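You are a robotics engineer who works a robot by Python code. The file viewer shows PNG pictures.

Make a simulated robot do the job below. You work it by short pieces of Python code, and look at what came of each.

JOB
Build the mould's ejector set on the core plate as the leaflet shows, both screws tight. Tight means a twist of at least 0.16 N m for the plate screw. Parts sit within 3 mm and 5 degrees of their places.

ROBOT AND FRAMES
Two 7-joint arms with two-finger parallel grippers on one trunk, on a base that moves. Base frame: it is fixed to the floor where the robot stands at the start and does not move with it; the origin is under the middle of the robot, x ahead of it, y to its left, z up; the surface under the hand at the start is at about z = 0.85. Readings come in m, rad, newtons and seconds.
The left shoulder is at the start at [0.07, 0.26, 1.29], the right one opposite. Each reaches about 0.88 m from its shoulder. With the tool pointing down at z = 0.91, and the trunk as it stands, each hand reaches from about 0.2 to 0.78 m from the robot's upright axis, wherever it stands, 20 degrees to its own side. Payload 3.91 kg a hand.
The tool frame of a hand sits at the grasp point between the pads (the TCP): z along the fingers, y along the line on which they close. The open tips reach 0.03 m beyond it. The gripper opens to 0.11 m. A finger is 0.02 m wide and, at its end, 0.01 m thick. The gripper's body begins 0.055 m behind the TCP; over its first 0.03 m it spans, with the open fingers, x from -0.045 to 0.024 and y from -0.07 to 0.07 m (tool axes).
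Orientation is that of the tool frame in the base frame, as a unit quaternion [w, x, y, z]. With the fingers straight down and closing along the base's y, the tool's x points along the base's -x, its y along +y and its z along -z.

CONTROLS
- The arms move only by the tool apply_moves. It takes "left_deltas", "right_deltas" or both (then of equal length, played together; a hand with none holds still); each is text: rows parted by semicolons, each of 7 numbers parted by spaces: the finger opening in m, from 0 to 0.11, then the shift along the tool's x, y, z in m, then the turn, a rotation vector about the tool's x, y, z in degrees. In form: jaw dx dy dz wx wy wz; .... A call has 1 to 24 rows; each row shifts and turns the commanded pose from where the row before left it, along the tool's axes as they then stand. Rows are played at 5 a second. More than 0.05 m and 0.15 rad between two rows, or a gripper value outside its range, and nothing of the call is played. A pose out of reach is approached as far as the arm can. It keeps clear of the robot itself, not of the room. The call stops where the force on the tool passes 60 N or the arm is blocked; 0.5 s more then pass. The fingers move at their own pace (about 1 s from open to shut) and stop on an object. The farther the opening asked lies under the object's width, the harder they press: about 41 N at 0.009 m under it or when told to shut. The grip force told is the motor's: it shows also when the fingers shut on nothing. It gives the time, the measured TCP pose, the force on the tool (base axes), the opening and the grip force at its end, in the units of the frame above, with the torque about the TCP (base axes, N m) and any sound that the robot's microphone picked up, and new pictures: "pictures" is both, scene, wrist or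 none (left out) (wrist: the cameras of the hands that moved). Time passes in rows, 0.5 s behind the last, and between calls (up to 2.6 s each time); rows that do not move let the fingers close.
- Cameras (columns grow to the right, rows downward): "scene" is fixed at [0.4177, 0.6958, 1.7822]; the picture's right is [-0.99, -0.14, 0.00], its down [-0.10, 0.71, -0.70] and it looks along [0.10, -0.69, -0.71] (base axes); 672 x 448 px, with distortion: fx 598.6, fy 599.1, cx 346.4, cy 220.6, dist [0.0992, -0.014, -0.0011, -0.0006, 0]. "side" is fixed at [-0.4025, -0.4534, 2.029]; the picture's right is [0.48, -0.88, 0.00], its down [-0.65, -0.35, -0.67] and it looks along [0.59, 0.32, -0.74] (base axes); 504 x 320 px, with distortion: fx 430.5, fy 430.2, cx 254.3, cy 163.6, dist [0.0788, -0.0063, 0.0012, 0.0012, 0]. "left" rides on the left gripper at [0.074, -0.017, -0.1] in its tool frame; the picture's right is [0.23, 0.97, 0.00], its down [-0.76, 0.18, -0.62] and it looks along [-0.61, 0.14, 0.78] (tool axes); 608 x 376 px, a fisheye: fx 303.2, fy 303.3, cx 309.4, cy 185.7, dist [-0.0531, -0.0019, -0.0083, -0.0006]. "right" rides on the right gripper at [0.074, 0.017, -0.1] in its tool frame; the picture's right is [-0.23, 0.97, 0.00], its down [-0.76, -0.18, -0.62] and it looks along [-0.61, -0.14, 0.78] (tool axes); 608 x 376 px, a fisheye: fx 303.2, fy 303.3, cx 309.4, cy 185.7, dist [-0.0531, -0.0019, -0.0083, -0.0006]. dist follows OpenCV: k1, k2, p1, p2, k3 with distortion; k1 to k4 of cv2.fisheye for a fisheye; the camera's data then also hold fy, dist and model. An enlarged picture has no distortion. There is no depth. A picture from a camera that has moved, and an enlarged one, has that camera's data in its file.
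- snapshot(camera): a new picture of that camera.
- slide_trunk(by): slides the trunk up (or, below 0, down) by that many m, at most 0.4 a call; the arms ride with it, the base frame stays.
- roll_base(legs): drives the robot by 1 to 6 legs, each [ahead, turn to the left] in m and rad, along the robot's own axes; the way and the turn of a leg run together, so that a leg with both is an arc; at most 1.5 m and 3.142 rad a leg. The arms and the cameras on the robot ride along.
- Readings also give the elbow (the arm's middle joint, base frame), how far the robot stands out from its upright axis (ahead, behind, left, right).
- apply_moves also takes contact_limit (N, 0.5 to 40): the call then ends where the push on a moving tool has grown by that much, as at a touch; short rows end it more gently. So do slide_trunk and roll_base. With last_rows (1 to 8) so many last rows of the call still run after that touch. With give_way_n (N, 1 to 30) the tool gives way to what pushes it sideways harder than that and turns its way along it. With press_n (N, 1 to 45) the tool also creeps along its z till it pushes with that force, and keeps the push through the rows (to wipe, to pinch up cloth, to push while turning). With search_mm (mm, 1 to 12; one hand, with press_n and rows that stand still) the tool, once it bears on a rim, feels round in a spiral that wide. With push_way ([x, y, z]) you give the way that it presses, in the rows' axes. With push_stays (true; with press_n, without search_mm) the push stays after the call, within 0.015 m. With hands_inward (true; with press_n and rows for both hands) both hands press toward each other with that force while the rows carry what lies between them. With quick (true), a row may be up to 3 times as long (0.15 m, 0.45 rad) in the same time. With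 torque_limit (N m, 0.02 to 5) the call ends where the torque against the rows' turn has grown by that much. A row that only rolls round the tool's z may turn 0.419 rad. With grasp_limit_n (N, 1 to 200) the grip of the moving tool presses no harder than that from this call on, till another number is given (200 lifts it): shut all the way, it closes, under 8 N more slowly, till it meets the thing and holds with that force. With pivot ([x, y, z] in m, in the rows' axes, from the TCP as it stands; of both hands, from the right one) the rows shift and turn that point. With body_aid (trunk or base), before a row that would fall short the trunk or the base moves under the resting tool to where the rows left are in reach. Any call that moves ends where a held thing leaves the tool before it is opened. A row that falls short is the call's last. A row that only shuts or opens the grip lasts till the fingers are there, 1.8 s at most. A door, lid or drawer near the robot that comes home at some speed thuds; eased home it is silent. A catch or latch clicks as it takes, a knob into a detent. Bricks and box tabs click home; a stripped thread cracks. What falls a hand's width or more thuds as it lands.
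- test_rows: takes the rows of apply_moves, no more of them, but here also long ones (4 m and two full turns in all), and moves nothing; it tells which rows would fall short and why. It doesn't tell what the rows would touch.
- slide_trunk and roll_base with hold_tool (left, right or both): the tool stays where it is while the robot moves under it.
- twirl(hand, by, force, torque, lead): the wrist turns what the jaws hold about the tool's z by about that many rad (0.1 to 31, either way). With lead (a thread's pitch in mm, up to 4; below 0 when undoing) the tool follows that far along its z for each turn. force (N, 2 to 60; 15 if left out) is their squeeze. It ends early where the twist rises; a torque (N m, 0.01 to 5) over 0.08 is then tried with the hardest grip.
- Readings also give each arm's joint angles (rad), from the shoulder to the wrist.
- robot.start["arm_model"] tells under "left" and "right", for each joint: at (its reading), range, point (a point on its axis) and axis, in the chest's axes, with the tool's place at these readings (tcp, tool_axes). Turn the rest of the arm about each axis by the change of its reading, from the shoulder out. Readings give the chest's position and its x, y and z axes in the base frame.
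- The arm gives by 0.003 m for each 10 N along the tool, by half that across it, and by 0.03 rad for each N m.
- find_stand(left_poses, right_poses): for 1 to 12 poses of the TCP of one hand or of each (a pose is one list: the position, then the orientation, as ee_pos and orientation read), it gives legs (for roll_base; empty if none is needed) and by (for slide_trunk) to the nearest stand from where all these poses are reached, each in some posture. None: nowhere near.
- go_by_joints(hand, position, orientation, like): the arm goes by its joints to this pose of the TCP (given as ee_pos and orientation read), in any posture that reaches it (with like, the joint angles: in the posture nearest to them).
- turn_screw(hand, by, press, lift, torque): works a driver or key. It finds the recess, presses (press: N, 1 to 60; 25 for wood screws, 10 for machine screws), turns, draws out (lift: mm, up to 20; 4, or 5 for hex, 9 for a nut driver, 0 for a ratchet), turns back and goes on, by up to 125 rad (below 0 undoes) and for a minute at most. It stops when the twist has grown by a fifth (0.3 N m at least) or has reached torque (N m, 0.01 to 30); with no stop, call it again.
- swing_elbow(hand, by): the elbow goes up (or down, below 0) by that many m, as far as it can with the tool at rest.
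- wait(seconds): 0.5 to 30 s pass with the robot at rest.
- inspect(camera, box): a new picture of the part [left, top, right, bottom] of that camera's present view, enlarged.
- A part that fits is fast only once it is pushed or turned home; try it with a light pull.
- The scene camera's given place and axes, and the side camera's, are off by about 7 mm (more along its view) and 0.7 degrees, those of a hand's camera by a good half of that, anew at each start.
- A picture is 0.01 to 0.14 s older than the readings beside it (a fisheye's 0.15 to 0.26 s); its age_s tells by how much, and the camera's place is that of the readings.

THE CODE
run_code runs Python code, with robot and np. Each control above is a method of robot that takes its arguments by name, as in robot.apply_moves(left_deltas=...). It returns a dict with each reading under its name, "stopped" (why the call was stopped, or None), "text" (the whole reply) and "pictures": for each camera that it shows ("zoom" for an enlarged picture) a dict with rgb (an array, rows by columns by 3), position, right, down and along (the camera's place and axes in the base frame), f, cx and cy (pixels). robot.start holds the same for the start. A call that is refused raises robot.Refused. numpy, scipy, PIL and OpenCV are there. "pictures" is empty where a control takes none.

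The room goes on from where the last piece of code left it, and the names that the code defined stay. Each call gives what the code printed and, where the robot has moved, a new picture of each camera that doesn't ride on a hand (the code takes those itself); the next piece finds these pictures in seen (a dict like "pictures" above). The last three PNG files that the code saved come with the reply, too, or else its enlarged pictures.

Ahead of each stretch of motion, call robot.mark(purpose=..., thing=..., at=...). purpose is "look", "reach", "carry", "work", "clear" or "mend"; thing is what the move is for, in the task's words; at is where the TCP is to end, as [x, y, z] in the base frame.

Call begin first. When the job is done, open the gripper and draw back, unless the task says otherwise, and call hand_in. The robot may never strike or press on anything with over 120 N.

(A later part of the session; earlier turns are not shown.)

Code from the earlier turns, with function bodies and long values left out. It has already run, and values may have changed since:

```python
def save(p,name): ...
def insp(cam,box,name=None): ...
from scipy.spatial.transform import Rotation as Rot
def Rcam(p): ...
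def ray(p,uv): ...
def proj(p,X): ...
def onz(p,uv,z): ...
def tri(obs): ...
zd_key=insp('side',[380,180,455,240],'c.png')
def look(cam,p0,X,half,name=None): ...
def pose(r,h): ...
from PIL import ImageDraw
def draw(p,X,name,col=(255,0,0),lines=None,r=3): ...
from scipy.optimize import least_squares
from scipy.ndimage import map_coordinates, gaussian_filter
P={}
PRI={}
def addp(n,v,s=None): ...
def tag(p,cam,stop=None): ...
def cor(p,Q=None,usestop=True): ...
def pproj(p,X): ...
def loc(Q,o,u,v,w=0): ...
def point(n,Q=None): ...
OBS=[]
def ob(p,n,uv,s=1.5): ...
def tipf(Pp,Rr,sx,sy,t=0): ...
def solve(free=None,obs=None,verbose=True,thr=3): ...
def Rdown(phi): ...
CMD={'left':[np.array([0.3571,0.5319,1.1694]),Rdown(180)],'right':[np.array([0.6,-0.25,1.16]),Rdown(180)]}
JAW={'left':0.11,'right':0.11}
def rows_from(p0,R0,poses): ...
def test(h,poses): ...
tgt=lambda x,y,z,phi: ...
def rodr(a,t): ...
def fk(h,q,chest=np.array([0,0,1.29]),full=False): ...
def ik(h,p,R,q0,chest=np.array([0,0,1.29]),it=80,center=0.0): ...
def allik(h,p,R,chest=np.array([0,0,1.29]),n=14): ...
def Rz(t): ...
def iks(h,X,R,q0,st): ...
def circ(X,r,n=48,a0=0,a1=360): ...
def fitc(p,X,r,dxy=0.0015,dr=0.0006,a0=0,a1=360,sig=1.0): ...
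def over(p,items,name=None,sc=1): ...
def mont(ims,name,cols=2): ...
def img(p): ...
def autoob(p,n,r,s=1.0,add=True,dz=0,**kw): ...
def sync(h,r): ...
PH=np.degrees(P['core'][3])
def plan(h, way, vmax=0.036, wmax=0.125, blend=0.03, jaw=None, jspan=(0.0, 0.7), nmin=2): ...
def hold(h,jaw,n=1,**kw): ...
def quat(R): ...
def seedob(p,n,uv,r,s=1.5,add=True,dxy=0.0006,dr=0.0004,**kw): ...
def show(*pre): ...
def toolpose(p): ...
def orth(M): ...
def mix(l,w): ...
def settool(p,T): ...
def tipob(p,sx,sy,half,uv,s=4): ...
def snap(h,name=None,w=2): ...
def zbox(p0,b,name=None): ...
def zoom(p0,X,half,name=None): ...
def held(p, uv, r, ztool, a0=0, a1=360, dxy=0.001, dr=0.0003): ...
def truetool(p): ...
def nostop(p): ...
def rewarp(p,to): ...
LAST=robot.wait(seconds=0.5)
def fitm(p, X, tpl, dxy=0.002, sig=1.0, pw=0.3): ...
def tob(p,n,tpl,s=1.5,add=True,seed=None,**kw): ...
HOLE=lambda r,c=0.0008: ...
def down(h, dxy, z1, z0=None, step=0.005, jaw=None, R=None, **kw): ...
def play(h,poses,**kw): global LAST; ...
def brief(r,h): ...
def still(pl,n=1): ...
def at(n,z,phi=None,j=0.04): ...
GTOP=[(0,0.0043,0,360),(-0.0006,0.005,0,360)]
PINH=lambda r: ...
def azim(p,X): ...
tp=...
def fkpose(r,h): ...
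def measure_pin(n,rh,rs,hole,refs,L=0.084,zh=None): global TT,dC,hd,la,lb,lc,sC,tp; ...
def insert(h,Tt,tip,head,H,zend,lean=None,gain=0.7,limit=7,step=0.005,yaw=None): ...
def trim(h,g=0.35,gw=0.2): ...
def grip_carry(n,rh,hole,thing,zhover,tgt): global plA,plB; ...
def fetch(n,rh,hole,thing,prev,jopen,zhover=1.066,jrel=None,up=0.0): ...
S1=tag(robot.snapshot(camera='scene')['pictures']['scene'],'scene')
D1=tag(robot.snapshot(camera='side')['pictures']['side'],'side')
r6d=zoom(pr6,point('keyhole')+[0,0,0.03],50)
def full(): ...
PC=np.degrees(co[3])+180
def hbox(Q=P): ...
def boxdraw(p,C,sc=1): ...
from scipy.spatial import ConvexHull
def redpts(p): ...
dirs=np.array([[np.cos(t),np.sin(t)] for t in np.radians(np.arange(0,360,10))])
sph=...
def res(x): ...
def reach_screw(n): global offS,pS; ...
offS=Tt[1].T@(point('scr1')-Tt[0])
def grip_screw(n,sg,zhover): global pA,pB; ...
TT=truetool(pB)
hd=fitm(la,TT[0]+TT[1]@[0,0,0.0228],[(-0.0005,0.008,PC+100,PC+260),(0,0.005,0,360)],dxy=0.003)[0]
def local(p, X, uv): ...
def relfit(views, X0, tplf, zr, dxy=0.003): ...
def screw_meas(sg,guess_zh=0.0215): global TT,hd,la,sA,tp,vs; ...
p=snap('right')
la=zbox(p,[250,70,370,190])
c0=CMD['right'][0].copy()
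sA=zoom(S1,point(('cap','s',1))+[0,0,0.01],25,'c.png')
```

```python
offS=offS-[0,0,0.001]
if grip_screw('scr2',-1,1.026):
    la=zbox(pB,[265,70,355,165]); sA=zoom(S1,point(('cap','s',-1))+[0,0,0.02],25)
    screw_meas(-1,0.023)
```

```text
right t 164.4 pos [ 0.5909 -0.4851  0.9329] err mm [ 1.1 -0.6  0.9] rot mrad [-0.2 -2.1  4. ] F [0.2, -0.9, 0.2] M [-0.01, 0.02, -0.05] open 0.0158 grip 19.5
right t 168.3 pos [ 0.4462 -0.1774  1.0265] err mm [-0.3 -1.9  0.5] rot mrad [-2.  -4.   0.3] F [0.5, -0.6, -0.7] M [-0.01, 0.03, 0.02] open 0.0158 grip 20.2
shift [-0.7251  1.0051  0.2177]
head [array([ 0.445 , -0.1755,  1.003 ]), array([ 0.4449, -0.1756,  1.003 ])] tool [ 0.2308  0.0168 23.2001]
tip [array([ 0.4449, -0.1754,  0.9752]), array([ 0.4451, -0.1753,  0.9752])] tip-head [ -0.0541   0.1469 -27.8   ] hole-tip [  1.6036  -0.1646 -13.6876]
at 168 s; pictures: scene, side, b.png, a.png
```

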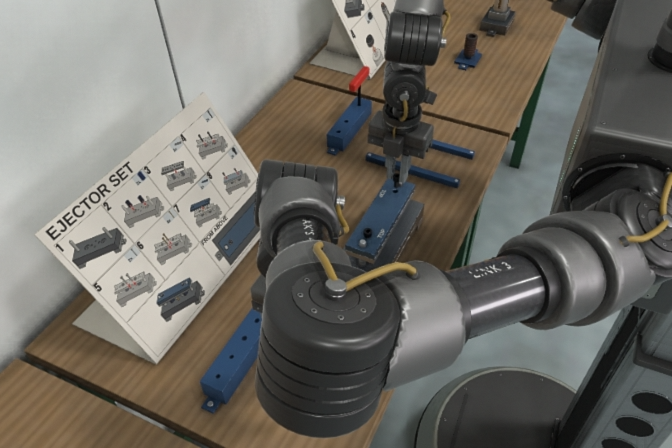

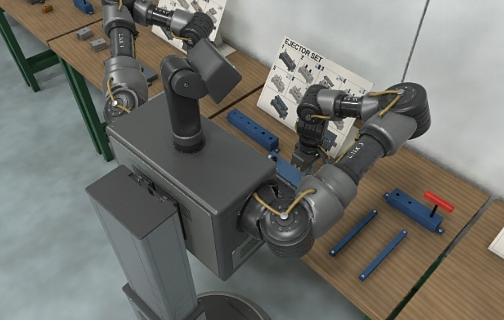

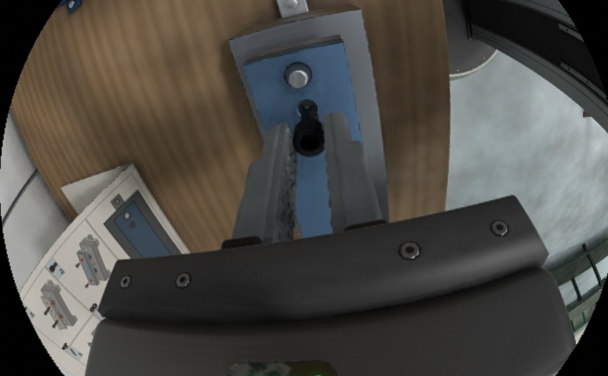

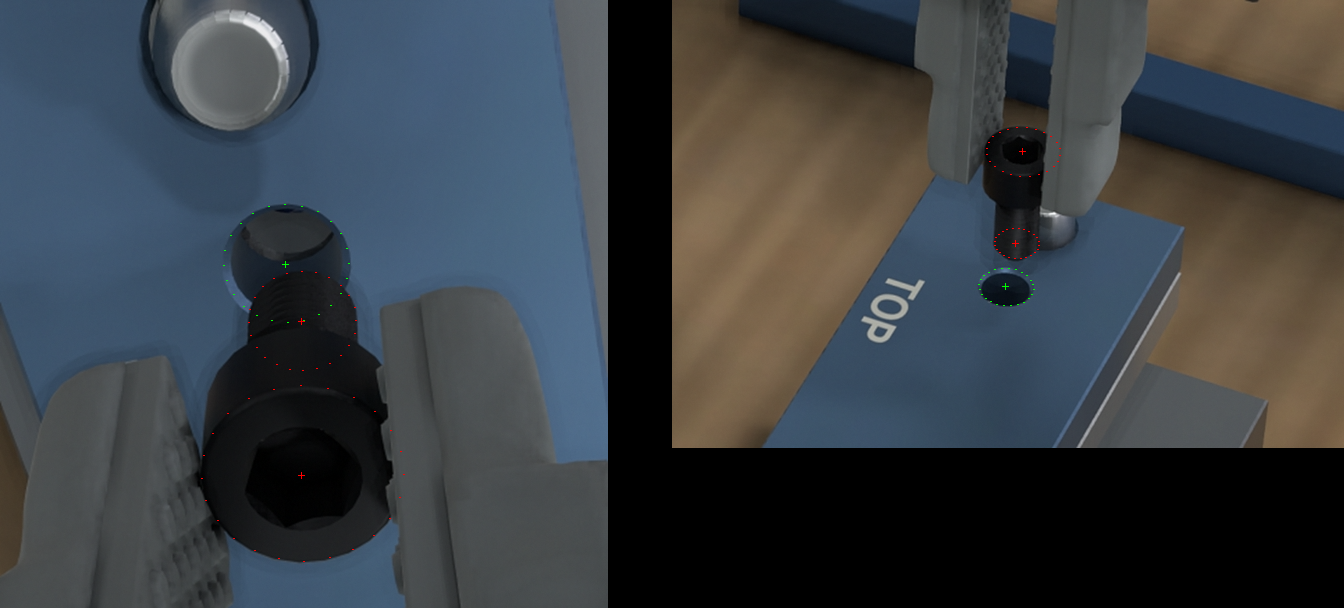

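```python
r=insert('right',TT,tp,hd,point(('cap','s',-1)),0.995,gain=0.3,limit=5,step=0.004)
p=snap('right'); la=zbox(p,[250,70,370,190]); sA=zoom(S1,point(('cap','s',-1))+[0,0,0.01],25)
mont([img(la),img(sA)],'a.png')
```

```text
tilt fix mrad [-1.5857 -0.584   0.    ] shift mm [1.0913 0.2203]
right t 170.6 pos [ 0.4469 -0.1755  1.0025] err mm [ 0.3 -0.1  0. ] rot mrad [0.1 2.6 3.6] F [-1.5, -0.6, 0.6] M [-0.06, 0.06, 0.01] open 0.0152 grip 17.3
    ["stopped in row 9 (right hand): the force on the tool changed by as much as was asked; the commanded pose now lies on the row's line, as far along as the tool got"]
at 171 s; pictures: scene, side, a.png
```

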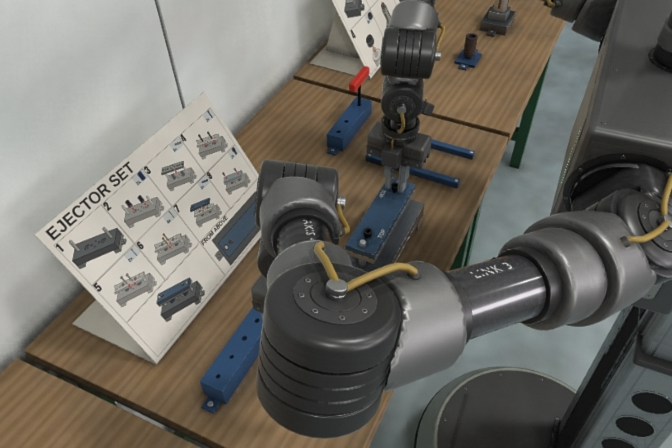

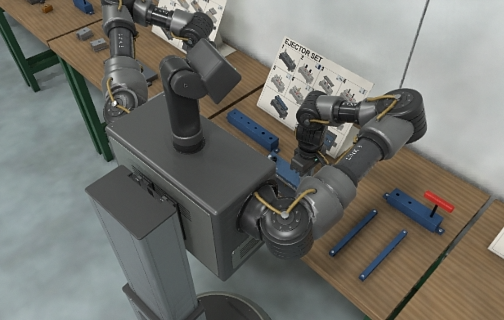

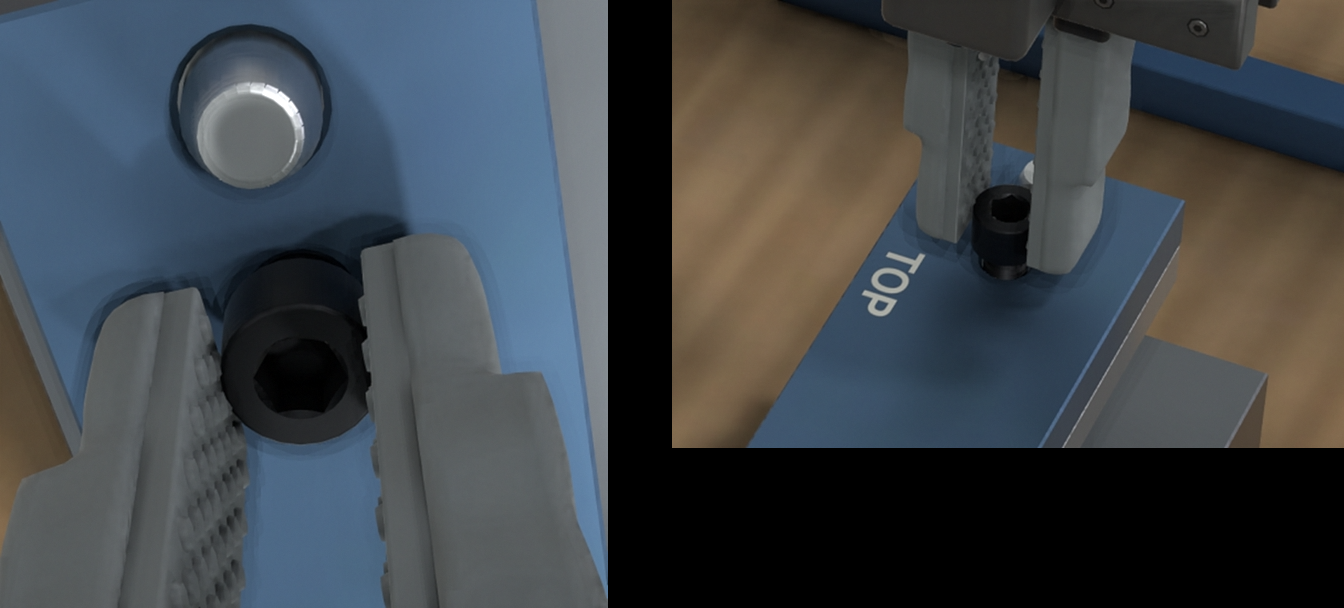

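```python
c0=CMD['right'][0].copy(); ky=P['key']; PK=np.degrees(ky[3])+180
print(test('right',[(np.r_[c0[:2],1.05],Rdown(PC),0.03),at(ky,1.04,PK),at(ky,0.977,PK),at(ky,1.05,PK),(np.array([0.51,-0.37,1.125]),Rdown(PC),0.03),at(('cap','s',1),1.125,PC),at(('cap','s',1),1.09,PC),at(('cap','s',-1),1.125,PC),at(('cap','s',-1),1.09,PC)]))
robot.mark(purpose='clear',thing='plate screw',at=[float(c0[0]),float(c0[1]),1.04])
r=play('right',[(c0,CMD['right'][1],0.026)]*2); trim('right')
robot.mark(purpose='reach',thing='hex key',at=[float(ky[0]),float(ky[1]),0.977])
r=play('right',still(plan('right',[(np.r_[c0[:2],1.055],None,0.03),(np.r_[ky[:2],1.055],Rdown(PK),0.03),(np.r_[ky[:2],0.99],Rdown(PK))],jaw=0.036,jspan=(0.3,0.7)),1))
trim('right'); pK=snap('right','b.png'); ka=zbox(pK,[225,20,385,220]); kb=zoom(pK,point('rail2'),25); kc=zoom(pK,point('rail1'),25)
sA=zoom(S1,point(('cap','s',-1))+[0,0,0.01],25); sK=zoom(S1,np.r_[ky[:2],0.96],30)
mont([boxdraw(ka,hbox()),over(kb,[(point('rail2'),0.0033)]),over(kc,[(point('rail1'),0.0033)]),img(sA).crop((32,0,640,448)),boxdraw(sK,hbox()).crop((32,0,640,448))],'a.png',3)
```

```text
every row is in reach
right t 171.3 pos [ 0.4475 -0.1758  1.0013] err mm [ 0.9 -0.4 -1.2] rot mrad [0.1 2.6 3.6] F [0.1, 0.5, -0.2] M [-0.03, 0.02, -0.02] open 0.0262 grip 0.1
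right t 174.9 pos [ 0.5683 -0.5567  0.9879] err mm [ 1.  -0.4 -2.1] rot mrad [ 1.2 -1.6 -3.6] F [0.4, 0.3, 0.2] M [0.01, 0.01, -0.03] open 0.0354 grip 0.0
at 175 s; pictures: scene, side, b.png, a.png
```

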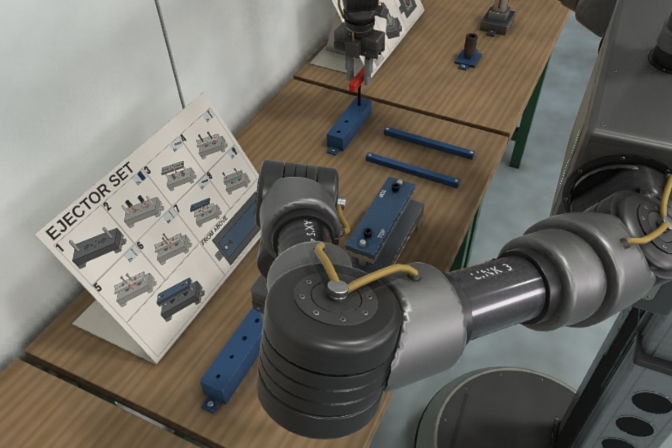

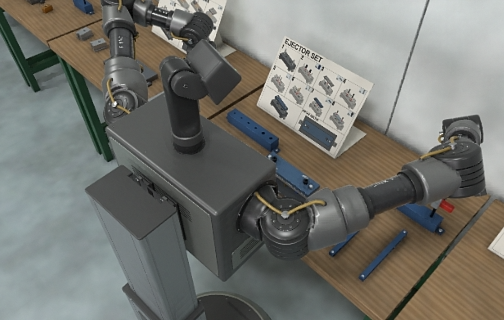

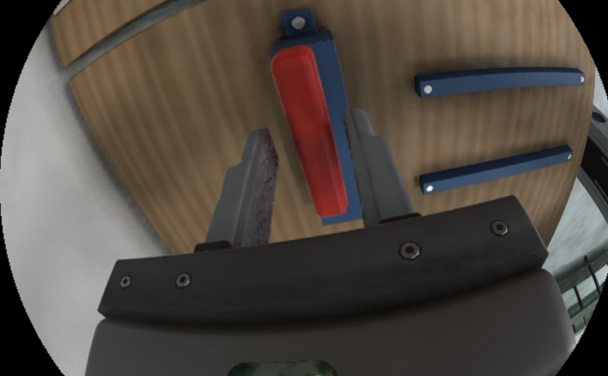

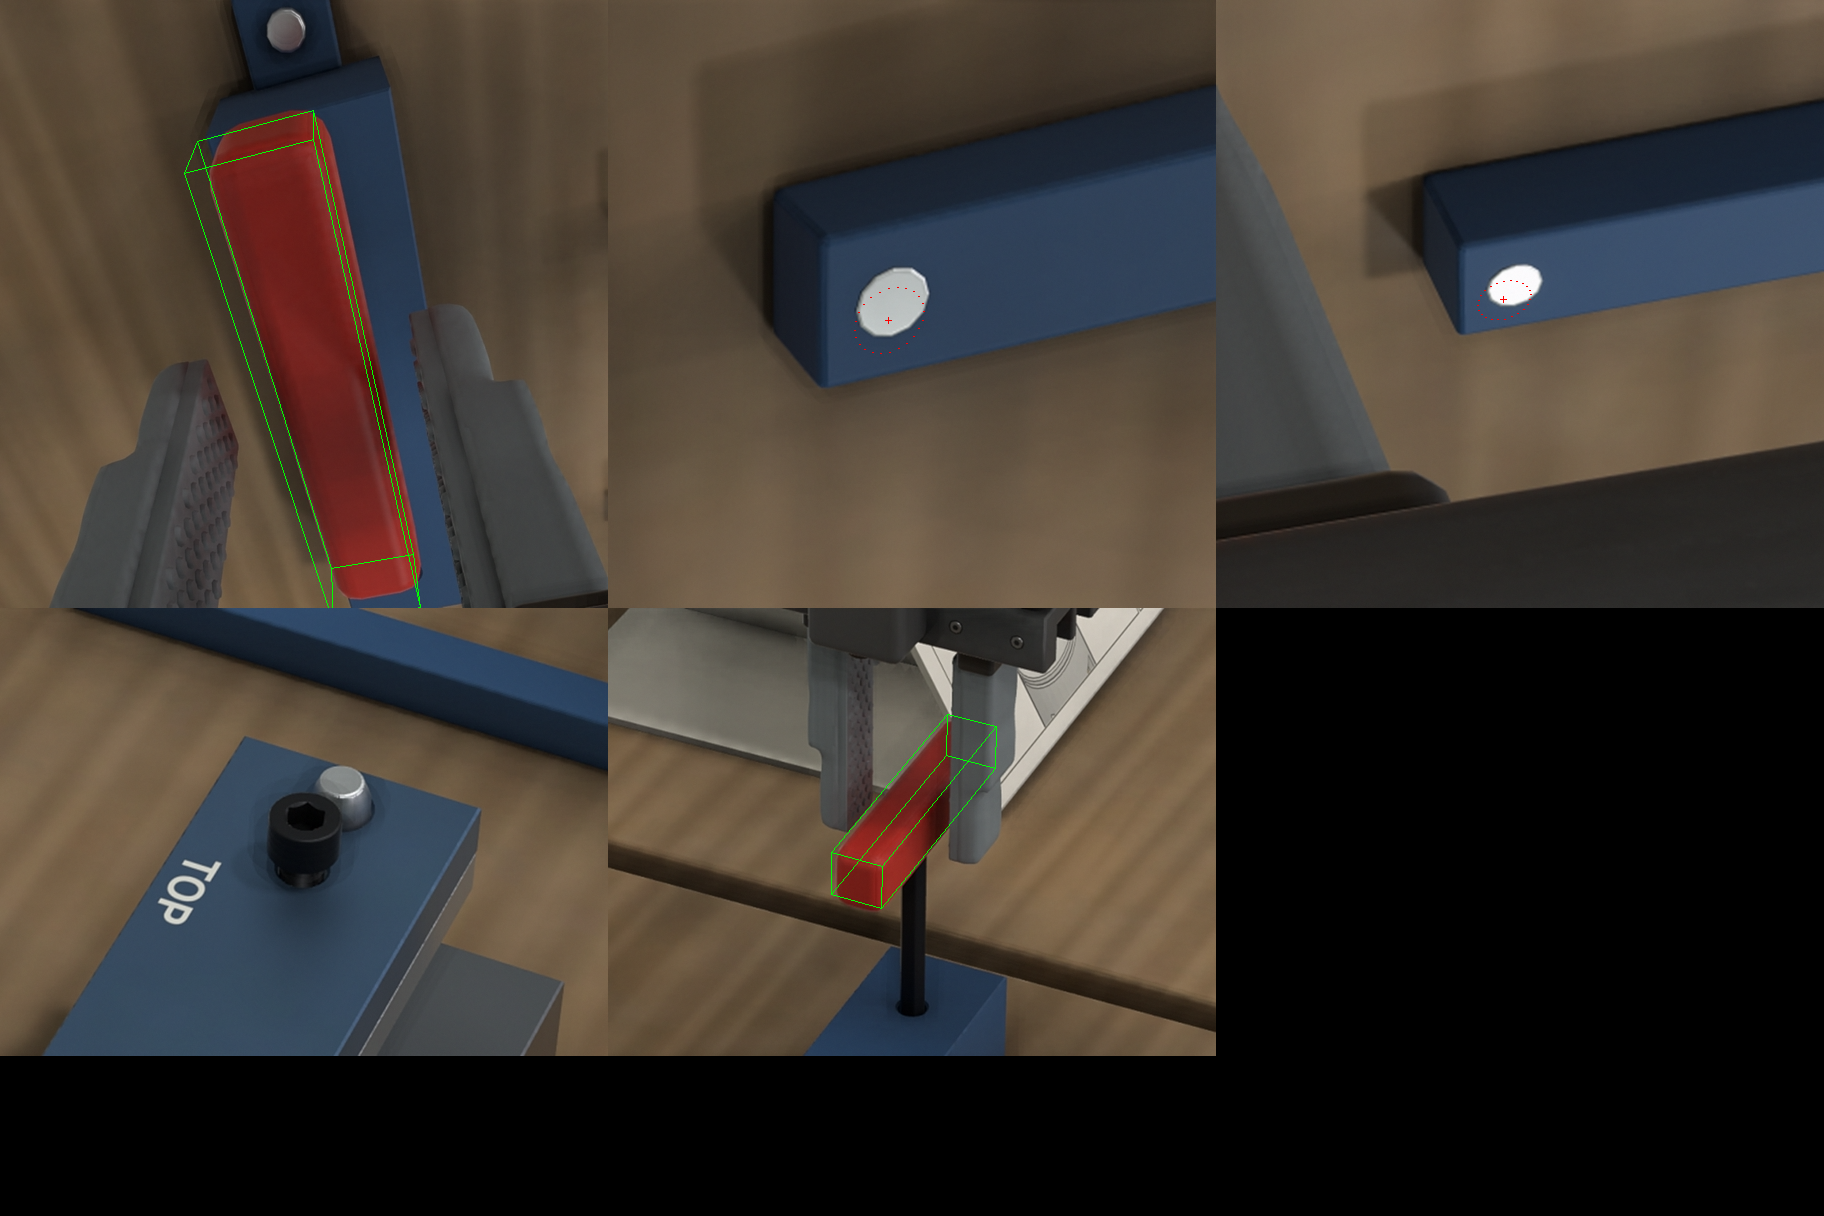

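```python
k=len(OBS); ob(kb,'rail2',(893-608,302),2); ob(kc,'rail1',(1514.5-1216,285),2); ob(pK if False else ka,'keytab',(286,30),1.5); ob(r6d,'keytab',(916-608,983-608),1.5); ob(zd_key,'keytab',(371,264),1.5)
P['pt_keytab']=np.array([0.555,-0.595,0.854]); PRI['pt_keytab']=(P['pt_keytab'].copy(),np.ones(3)*0.5)
PRI['st_'+pK['stop']]=(np.zeros(6),np.array([0.001]*3+[0.003]*3))
solve(['st_'+pK['stop'],'pt_keytab'],OBS[k:])
Tt=truetool(pK); print((Tt[0]-CMD['right'][0])*1000,Rot.from_matrix(Tt[1]@CMD['right'][1].T).as_rotvec()*1000)
def fit_handle(ka,x0):
    sup=(redpts(ka)@dirs.T).max(0)+0.5
    def res(x):
        rr=0.0049; Q2={'key':x-[0,0,rr,0],'kd':P['kd']-[rr,rr,2*rr]}
        return (pproj(cor(ka),(hbox(Q2)[:,None,:]+rr*sph[None]).reshape(-1,3))@dirs.T).max(0)-sup
    s=least_squares(res,x0,x_scale=0.001,loss='soft_l1'); print('handle',s.x,np.abs(s.fun).mean()); return s.x
hx=fit_handle(ka,P['key']); offK=Tt[1].T@(hx[:3]-Tt[0]); print('handle top centre in tool',offK*1000,'yaw diff',np.degrees(hx[3])+180-np.degrees(np.arctan2(Tt[1][1,0],Tt[1][0,0]))%360)
print(Tt[1].T@(point('keyhole')-Tt[0])*1000)
```

```text
cost 3.1874675758427102 n 5
[1.2014 0.2588 0.0104] [ 1.2982 -1.1417 -6.6791]
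handle [ 0.5661 -0.5565  0.9746  1.255 ] 0.8522450910165601
handle top centre in tool [ 1.1049  2.7636 14.8993] yaw diff -0.1451044463136668
[  0.8422   1.4369 100.6221]
at 175 s; pictures: none, as the robot has not moved
```

```python
R=CMD['right'][1]; p0=CMD['right'][0].copy(); tgt=p0+R@np.array([0.001,0.0024,0.0135]); j=JAW['right']
r=play('right',[(p0+0.5*(tgt-p0),R,j),(tgt,R,j),(tgt,R,j),(tgt,R,0.0),(tgt,R,0.0),(tgt,R,0.0),(tgt,R,0.0)],grasp_limit_n=200)
KEYPOSE=[CMD['right'][0].copy(),CMD['right'][1].copy()]; KEYREAD=mix([pose(LAST,'right'),fkpose(LAST,'right')],[1,1])
pK2=snap('right'); ka2=zbox(pK2,[225,20,385,220]); kb2=zoom(pK2,point('rail2'),25); kc2=zoom(pK2,point('rail1'),25); sK2=zoom(S1,np.r_[ky[:2],0.93],35)
if abs(r['right_opening']-0.0165)<0.003 and r['right_finger_force']>30:
    c0=CMD['right'][0].copy(); hb=point(('cap','s',1))
    robot.mark(purpose='carry',thing='hex key',at=[float(hb[0]),float(hb[1]),1.105])
    r=play('right',still(plan('right',[(np.r_[c0[:2],1.065],None,0.035),(np.r_[c0[:2]+0.45*(hb[:2]-c0[:2]),1.135],None,0.06),(np.r_[hb[:2],1.135],None,0.02),(np.r_[hb[:2],1.114],Rdown(PC))],vmax=0.038),2))
    trim('right'); pB=snap('right','b.png'); la=zbox(pB,[275,45,345,115]); sA=zoom(S1,point(('cap','s',1))+[0,0,0.025],25); dA=zoom(D1,point(('cap','s',1))+[0,0,0.025],18)
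    mont([img(ka2),img(la),img(sA).crop((32,0,640,448)),img(dA),img(sK2).crop((32,0,640,448))],'a.png',3)
```

```text
right t 177.1 pos [ 0.5659 -0.5572  0.9749] err mm [ 0.7 -0.4 -1. ] rot mrad [ 2.2 -2.7 -2.8] F [-0.3, -0.5, 0.3] M [-0.03, -0.01, -0.01] open 0.0177 grip 41.3
right t 181.6 pos [ 0.4888 -0.0447  1.1129] err mm [ 1.2  1.2 -1.1] rot mrad [ 1.2 -1.6 -3.7] F [-0.6, -0.8, -1.9] M [-0.02, -0.04, 0.0] open 0.0177 grip 41.6
at 182 s; pictures: scene, side, b.png, a.png
```

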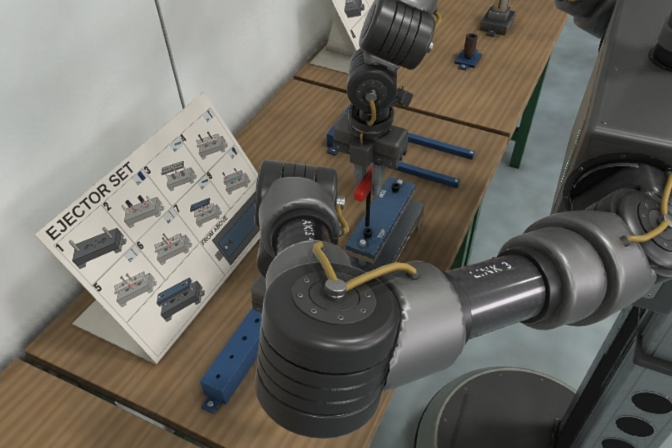

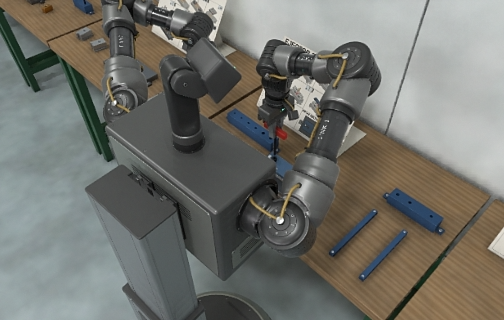

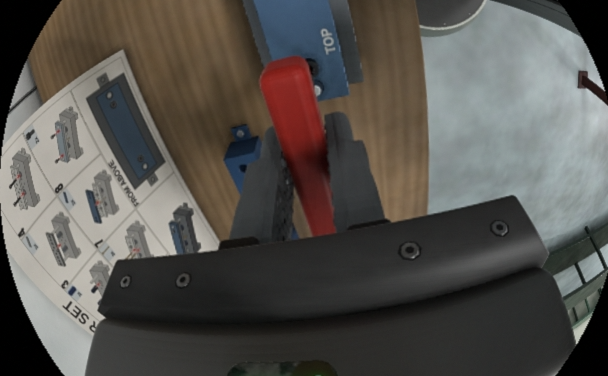

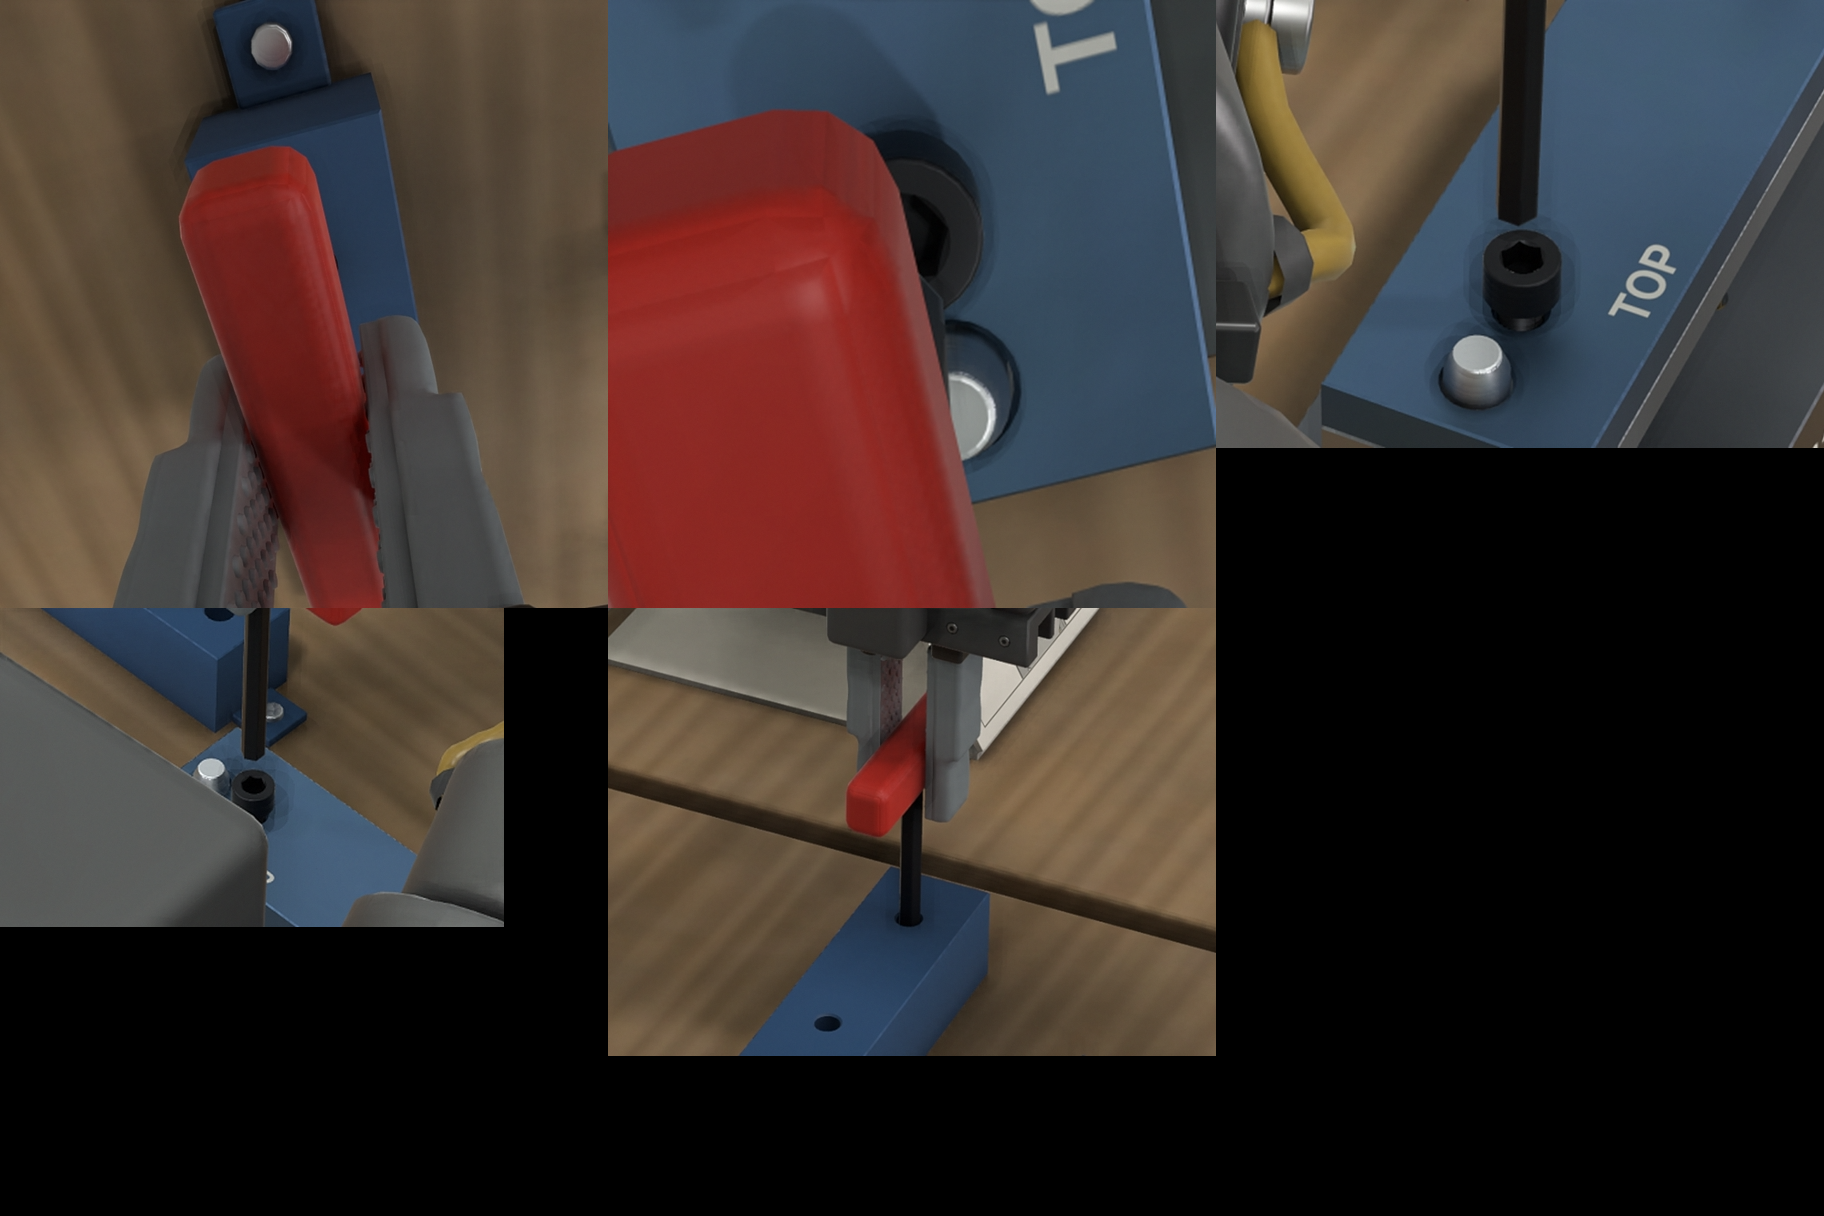

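```python
def gradim(p,sig=0.8):
    im=gaussian_filter(np.sqrt(np.asarray(p['rgb'],float)),(sig,sig,0)); return im.mean(2)
def keyoutline(p,x,up=0.035):
    # x: tip xyz, lean x,y (per m), hex angle; silhouette samples and outward normals in the picture
    a=x[5]+np.radians(np.arange(0,360,60)); V=x[:3]+0.00462*np.c_[np.cos(a),np.sin(a),0*a]; V=np.vstack([V,V+np.array([x[3],x[4],1])*up])
    uv=pproj(cor(p),V); hv=ConvexHull(uv).vertices; S=[];N=[]
    for i,j in zip(hv,np.roll(hv,-1)):
        if i>=6 and j>=6: continue
        d=uv[j]-uv[i]; n=np.array([d[1],-d[0]])/np.linalg.norm(d); m=14 if (i>=6 or j>=6) else 6
        for t in (np.arange(m)+0.5)/m: S.append(uv[i]+t*d); N.append(n)
    return np.array(S),np.array(N)
from scipy.optimize import minimize
def fit_key(views,x0):
    G_=[gradim(p) for p in views]
    def f(y,w):
        x=x0+y*np.array([.001,.001,.001,.01,.01,.1]); s=0
        for p,g in zip(views,G_):
            S,N=keyoutline(p,x); o=map_coordinates(g,(S+w*N).T[::-1],order=1,mode='nearest'); i=map_coordinates(g,(S-w*N).T[::-1],order=1,mode='nearest'); s+=np.mean(np.tanh((o-i)/3))
        return -s+0.002*(y[3]**2+y[4]**2)
    best=min(([a,b,c,0,0,d] for a in np.arange(-3,3.1,1) for b in np.arange(-3,3.1,1) for c in np.arange(-4,4.1,2) for d in (0,5.2)),key=lambda y:f(np.array(y,float),2.5))
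    y=np.array(best,float)
    for w in (2.0,1.0): y=minimize(f,y,args=(w,),method='Powell',options=dict(xtol=0.02,ftol=1e-4)).x
    return x0+y*np.array([.001,.001,.001,.01,.01,.1])
def keydraw(p,x,items):
    im=over(p,items); d=ImageDraw.Draw(im)
    for u,v in keyoutline(p,x)[0]: d.point((round(u),round(v)),fill=(0,255,0))
    return im
def head_fit(views,sg,z0):
    X=np.r_[point(('cap','s',sg))[:2],z0]
    def tph(p): az=azim(p,X); return [(-0.0005,0.008,az+100,az+260),(0,0.0048,0,360)]
    o,e=relfit(views,X,tph,z0+np.arange(-0.003,0.0031,0.0005),dxy=0.002); print('head',o); return o
# register both fixed cameras on the guide pin's tip
gp=point(('core','g',1)); vs=[local(p,gp,pproj(cor(p),fitm(p,gp,GTOP,dxy=0.003)[0])[0]) for p in (sA,dA)]
o=head_fit(vs,1,0.978); HD=np.mean(o,0)
Tt=mix([CMD['right'],pose(LAST,'right'),fkpose(LAST,'right')],[2,1,1])
kx=fit_key(vs,np.r_[Tt[0][:2],0.992,0,0,np.radians(PH)]); print('key tip',kx,'in tool',Tt[1].T@(kx[:3]-Tt[0])*1000,'head-tip',(HD-kx[:3])*1000,'hole',point(('cap','s',1)))
mont([keydraw(v,kx,[(HD,0.008)]).resize((v['rgb'].shape[1]*4//3,v['rgb'].shape[0]*4//3)) for v in vs],'a.png')
```

```text
head [array([ 0.4871, -0.0461,  0.976 ]), array([ 0.4872, -0.0458,  0.976 ])]
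key tip [ 0.4883 -0.0444  0.9919 -0.0083 -0.0233  1.6609] in tool [ -0.5469   0.0941 121.7239] head-tip [ -1.1606  -1.4929 -15.8804] hole [ 0.4876 -0.0459  0.9615]
at 182 s; pictures: a.png
```

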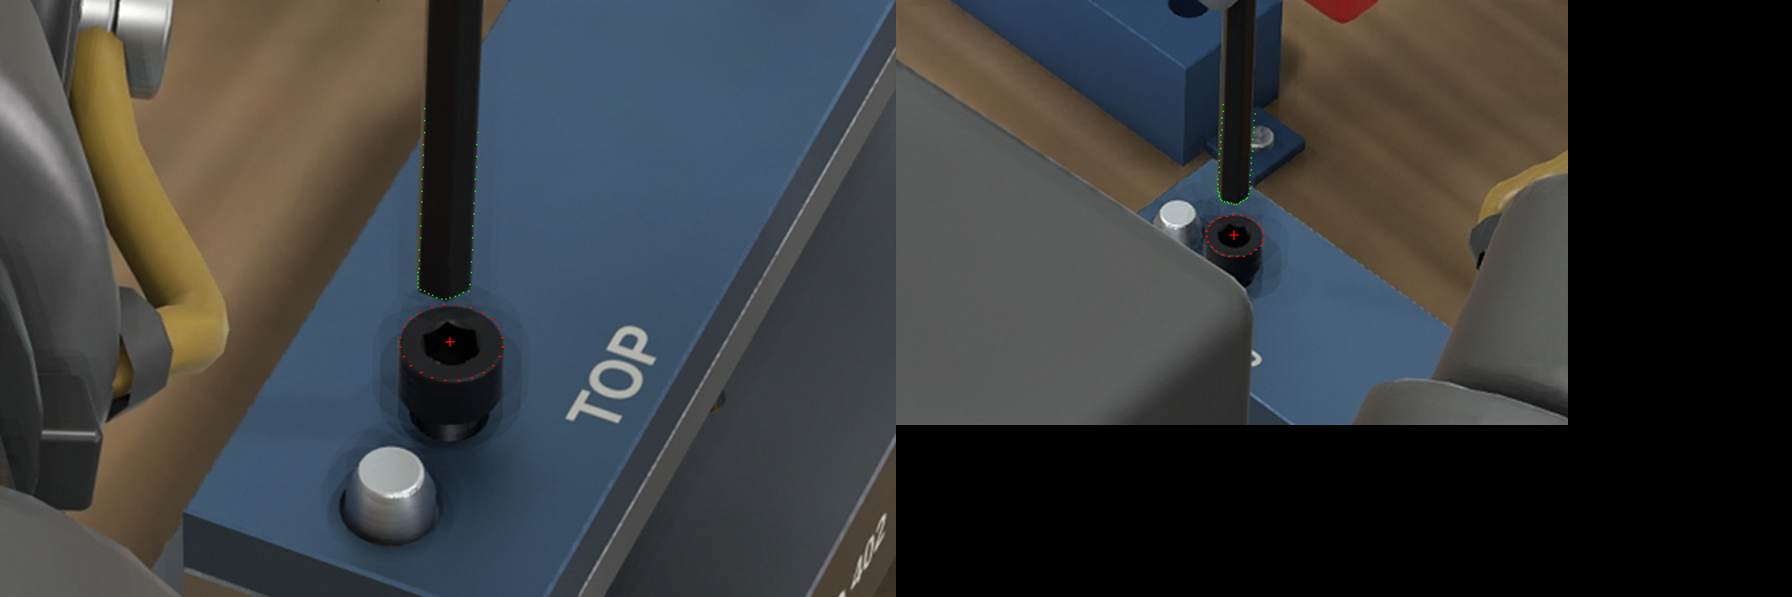

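```python
p0,R=CMD['right']; d=np.r_[(HD-kx[:3])[:2],-0.0105]
robot.mark(purpose='work',thing='plate screw',at=[float(p0[0]+d[0]),float(p0[1]+d[1]),1.087])
r=play('right',[(p0+d*[0.7,0.7,0.4],R,0.0),(p0+d*[1,1,0.85],R,0.0),(p0+d,R,0.0)])
r=robot.turn_screw(hand='right',by=40,press=10,lift=5,torque=0.4); LAST=r; print(r['text'])
sA=zoom(S1,point(('cap','s',1))+[0,0,0.025],25); dA=zoom(D1,point(('cap','s',1))+[0,0,0.025],18)
mont([img(sA),img(dA)],'a.png')
```

```text
right t 182.4 pos [ 0.4884 -0.0471  1.1031] err mm [ 1.7 -0.2 -0.2] rot mrad [ 1.  -1.1 -3.1] F [0.4, 0.1, -1.1] M [-0.02, 0.02, 0.03] open 0.0177 grip 41.4
time: 238.3
left_ee_pos: [0.5513, 0.25, 1.07]
left_orientation: [-0.003, 0.809, 0.588, 0.0]
left_force: [-1.0, -0.1, 0.1]
left_moment: [-0.02, -0.01, -0.03]
left_opening: 0.0797
left_finger_force: 0.1
left_joint angles: [2.117, 0.96, -2.159, 2.218, -1.293, 0.168, 1.127]
left_elbow: [0.4732, 0.4615, 1.3964]
right_ee_pos: [0.4871, -0.0451, 1.0941]
right_orientation: [0.001, -0.374, 0.927, 0.001]
right_force: [0.4, 0.7, -1.6]
right_moment: [0.0, 0.0, 0.0]
right_opening: 0.0177
right_finger_force: 41.0
right_joint angles: [1.81, -0.155, -1.604, 1.646, -1.48, 0.232, 2.363]
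right_elbow: [0.432, -0.2761, 1.3746]
trunk travel left (down, up): [-0.798, 0.142]
robot x, y, heading: [0.0575, -0.0101, -0.252]
stands out: [0.498, 0.284, 0.632, 0.325]
chest position: [0.0585, -0.0068, 1.2879]
chest axes: [[0.9694, -0.2454, -0.0002], [0.2454, 0.9694, -0.0002], [0.0003, 0.0002, 1.0]]
turned: 11.572
at 238 s; pictures: scene, side, a.png
```

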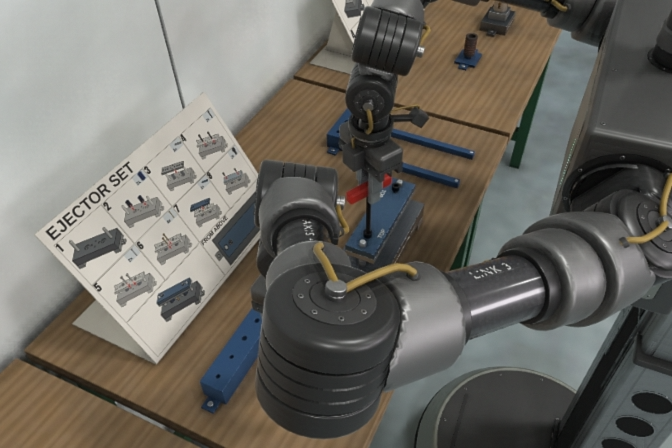

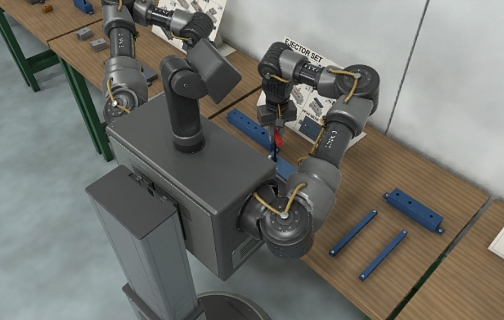

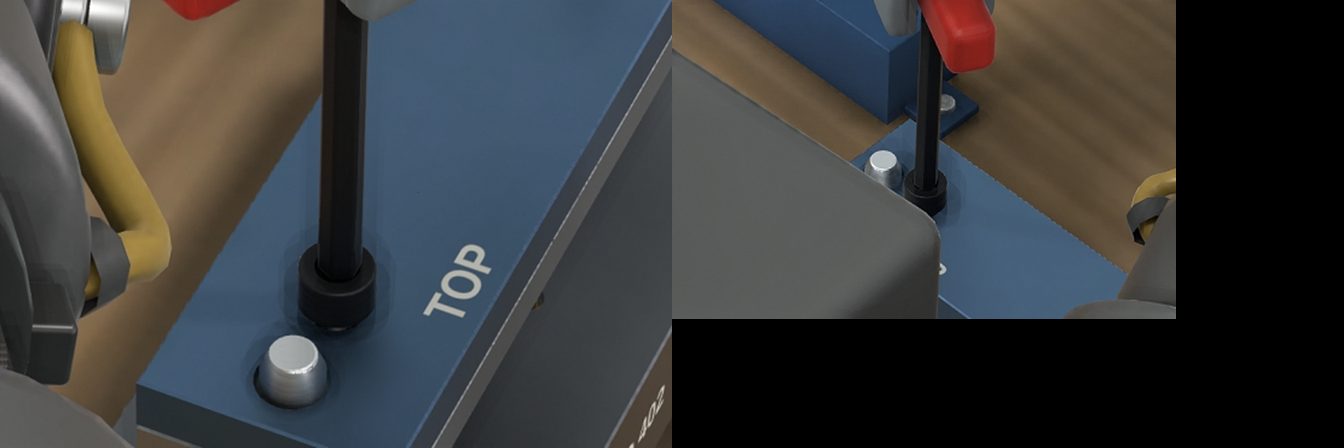

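```python
CMD['right']=list(mix([pose(LAST,'right'),fkpose(LAST,'right')],[1,1])); JAW['right']=0.0
def gap(sg,name='a.png'):
    gp=point(('core','g',sg)); s=zoom(S1,point(('cap','s',sg))+[0,0,0.008],20)
    v=local(s,gp,pproj(cor(s),fitm(s,gp,GTOP,dxy=0.002)[0])[0]); X=point(('cap','s',sg))-[0.0003,0,0]; az=azim(v,X)
    def scan(X,tpl,zs):
        sc=[]
        for z in zs: sc.append(max(fitm(v,np.r_[X[:2]+dx*np.array([-np.sin(np.radians(az)),np.cos(np.radians(az))]),z],tpl,dxy=1e-5)[1] for dx in(-0.0003,0,0.0003)))
        return zs[int(np.argmax(sc))]
    zt=scan(X,[(-0.0005,0.008,az+95,az+140),(-0.0005,0.008,az-140,az-95),(-0.0003,0.0078,az-60,az+60),(-0.0097,0.008,az-80,az+80)],np.arange(0.968,0.98,0.0002))
    zp=scan(gp,[(0,0.0081,az-80,az+80)],np.arange(0.957,0.964,0.0002)) if sg==1 else scan(gp,[(0,0.0081,az+20,az+90)],np.arange(0.957,0.964,0.0002))
    print('head top',round(zt,4),'plate top',round(zp,4),'gap mm',round((zt-0.01-zp)*1000,2))
    over(v,[(np.r_[X[:2],zt-0.0005],0.008),(np.r_[X[:2],zt-0.0097],0.008),(np.r_[gp[:2],zp],0.0081,(0,255,0))],name,2); return zt,zp
gap(1)
print(CMD['right'])
```

```text
head top 0.9728 plate top 0.9602 gap mm 2.6
[array([ 0.4871, -0.046 ,  1.095 ]), array([[-0.7198, -0.6942, -0.0003],
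       [-0.6942,  0.7198,  0.0023],
       [-0.0013,  0.0019, -1.    ]])]
at 238 s; pictures: a.png
```

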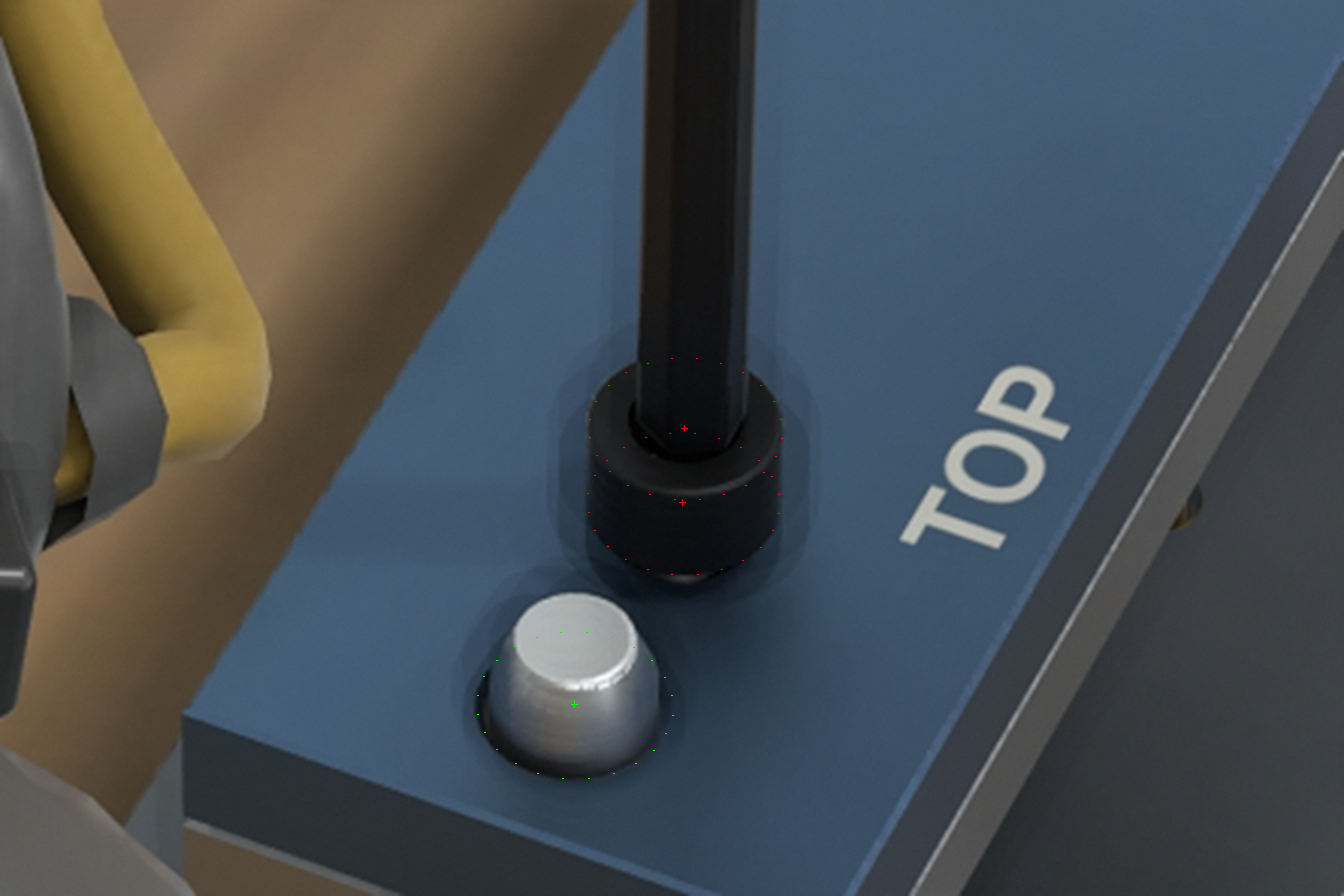

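```python
def rollrows(total,vmax=0.4):
    n=int(np.ceil(abs(total)/vmax))+2; w=np.ones(n); w[[0,-1]]=0.3; w[[1,-2]]=0.7; return w/w.sum()*total
def stroke(total,pre=2,press=8,tl=0.25,vmax=0.4):
    global LAST
    rows=['0 0 0 0 0 0 0']*pre+['0 0 0 0 0 0 %.4f'%np.degrees(a) for a in rollrows(total,vmax)]
    r=robot.apply_moves(right_deltas='; '.join(rows),press_n=press,torque_limit=tl); LAST=r
    CMD['right']=list(mix([pose(r,'right'),fkpose(r,'right')],[1,1])); brief(r,'right'); print('q7',r['right_joint angles'][6],'tool z',CMD['right'][1][:,2]); return r
r=stroke(np.radians(300))
gap(1)
```

```text
right t 239.8 pos [ 0.4867 -0.0453  1.0906] err mm [-1.1  0.4  1.2] rot mrad [0.4 0.7 1.7] F [-0.6, -1.5, 7.4] M [-0.11, 0.09, 0.03] open 0.0177 grip 40.2
    ['right hand out of reach, approached as far as the arm can: row 5 (row 5: joint 5, 7 at its end (1 is at the shoulder); short by 0.0 m and 0.087 rad)']
q7 3.012 tool z [ 0.0008 -0.0024 -1.    ]
head top 0.9726 plate top 0.9602 gap mm 2.4
at 240 s; pictures: scene, side, a.png
```

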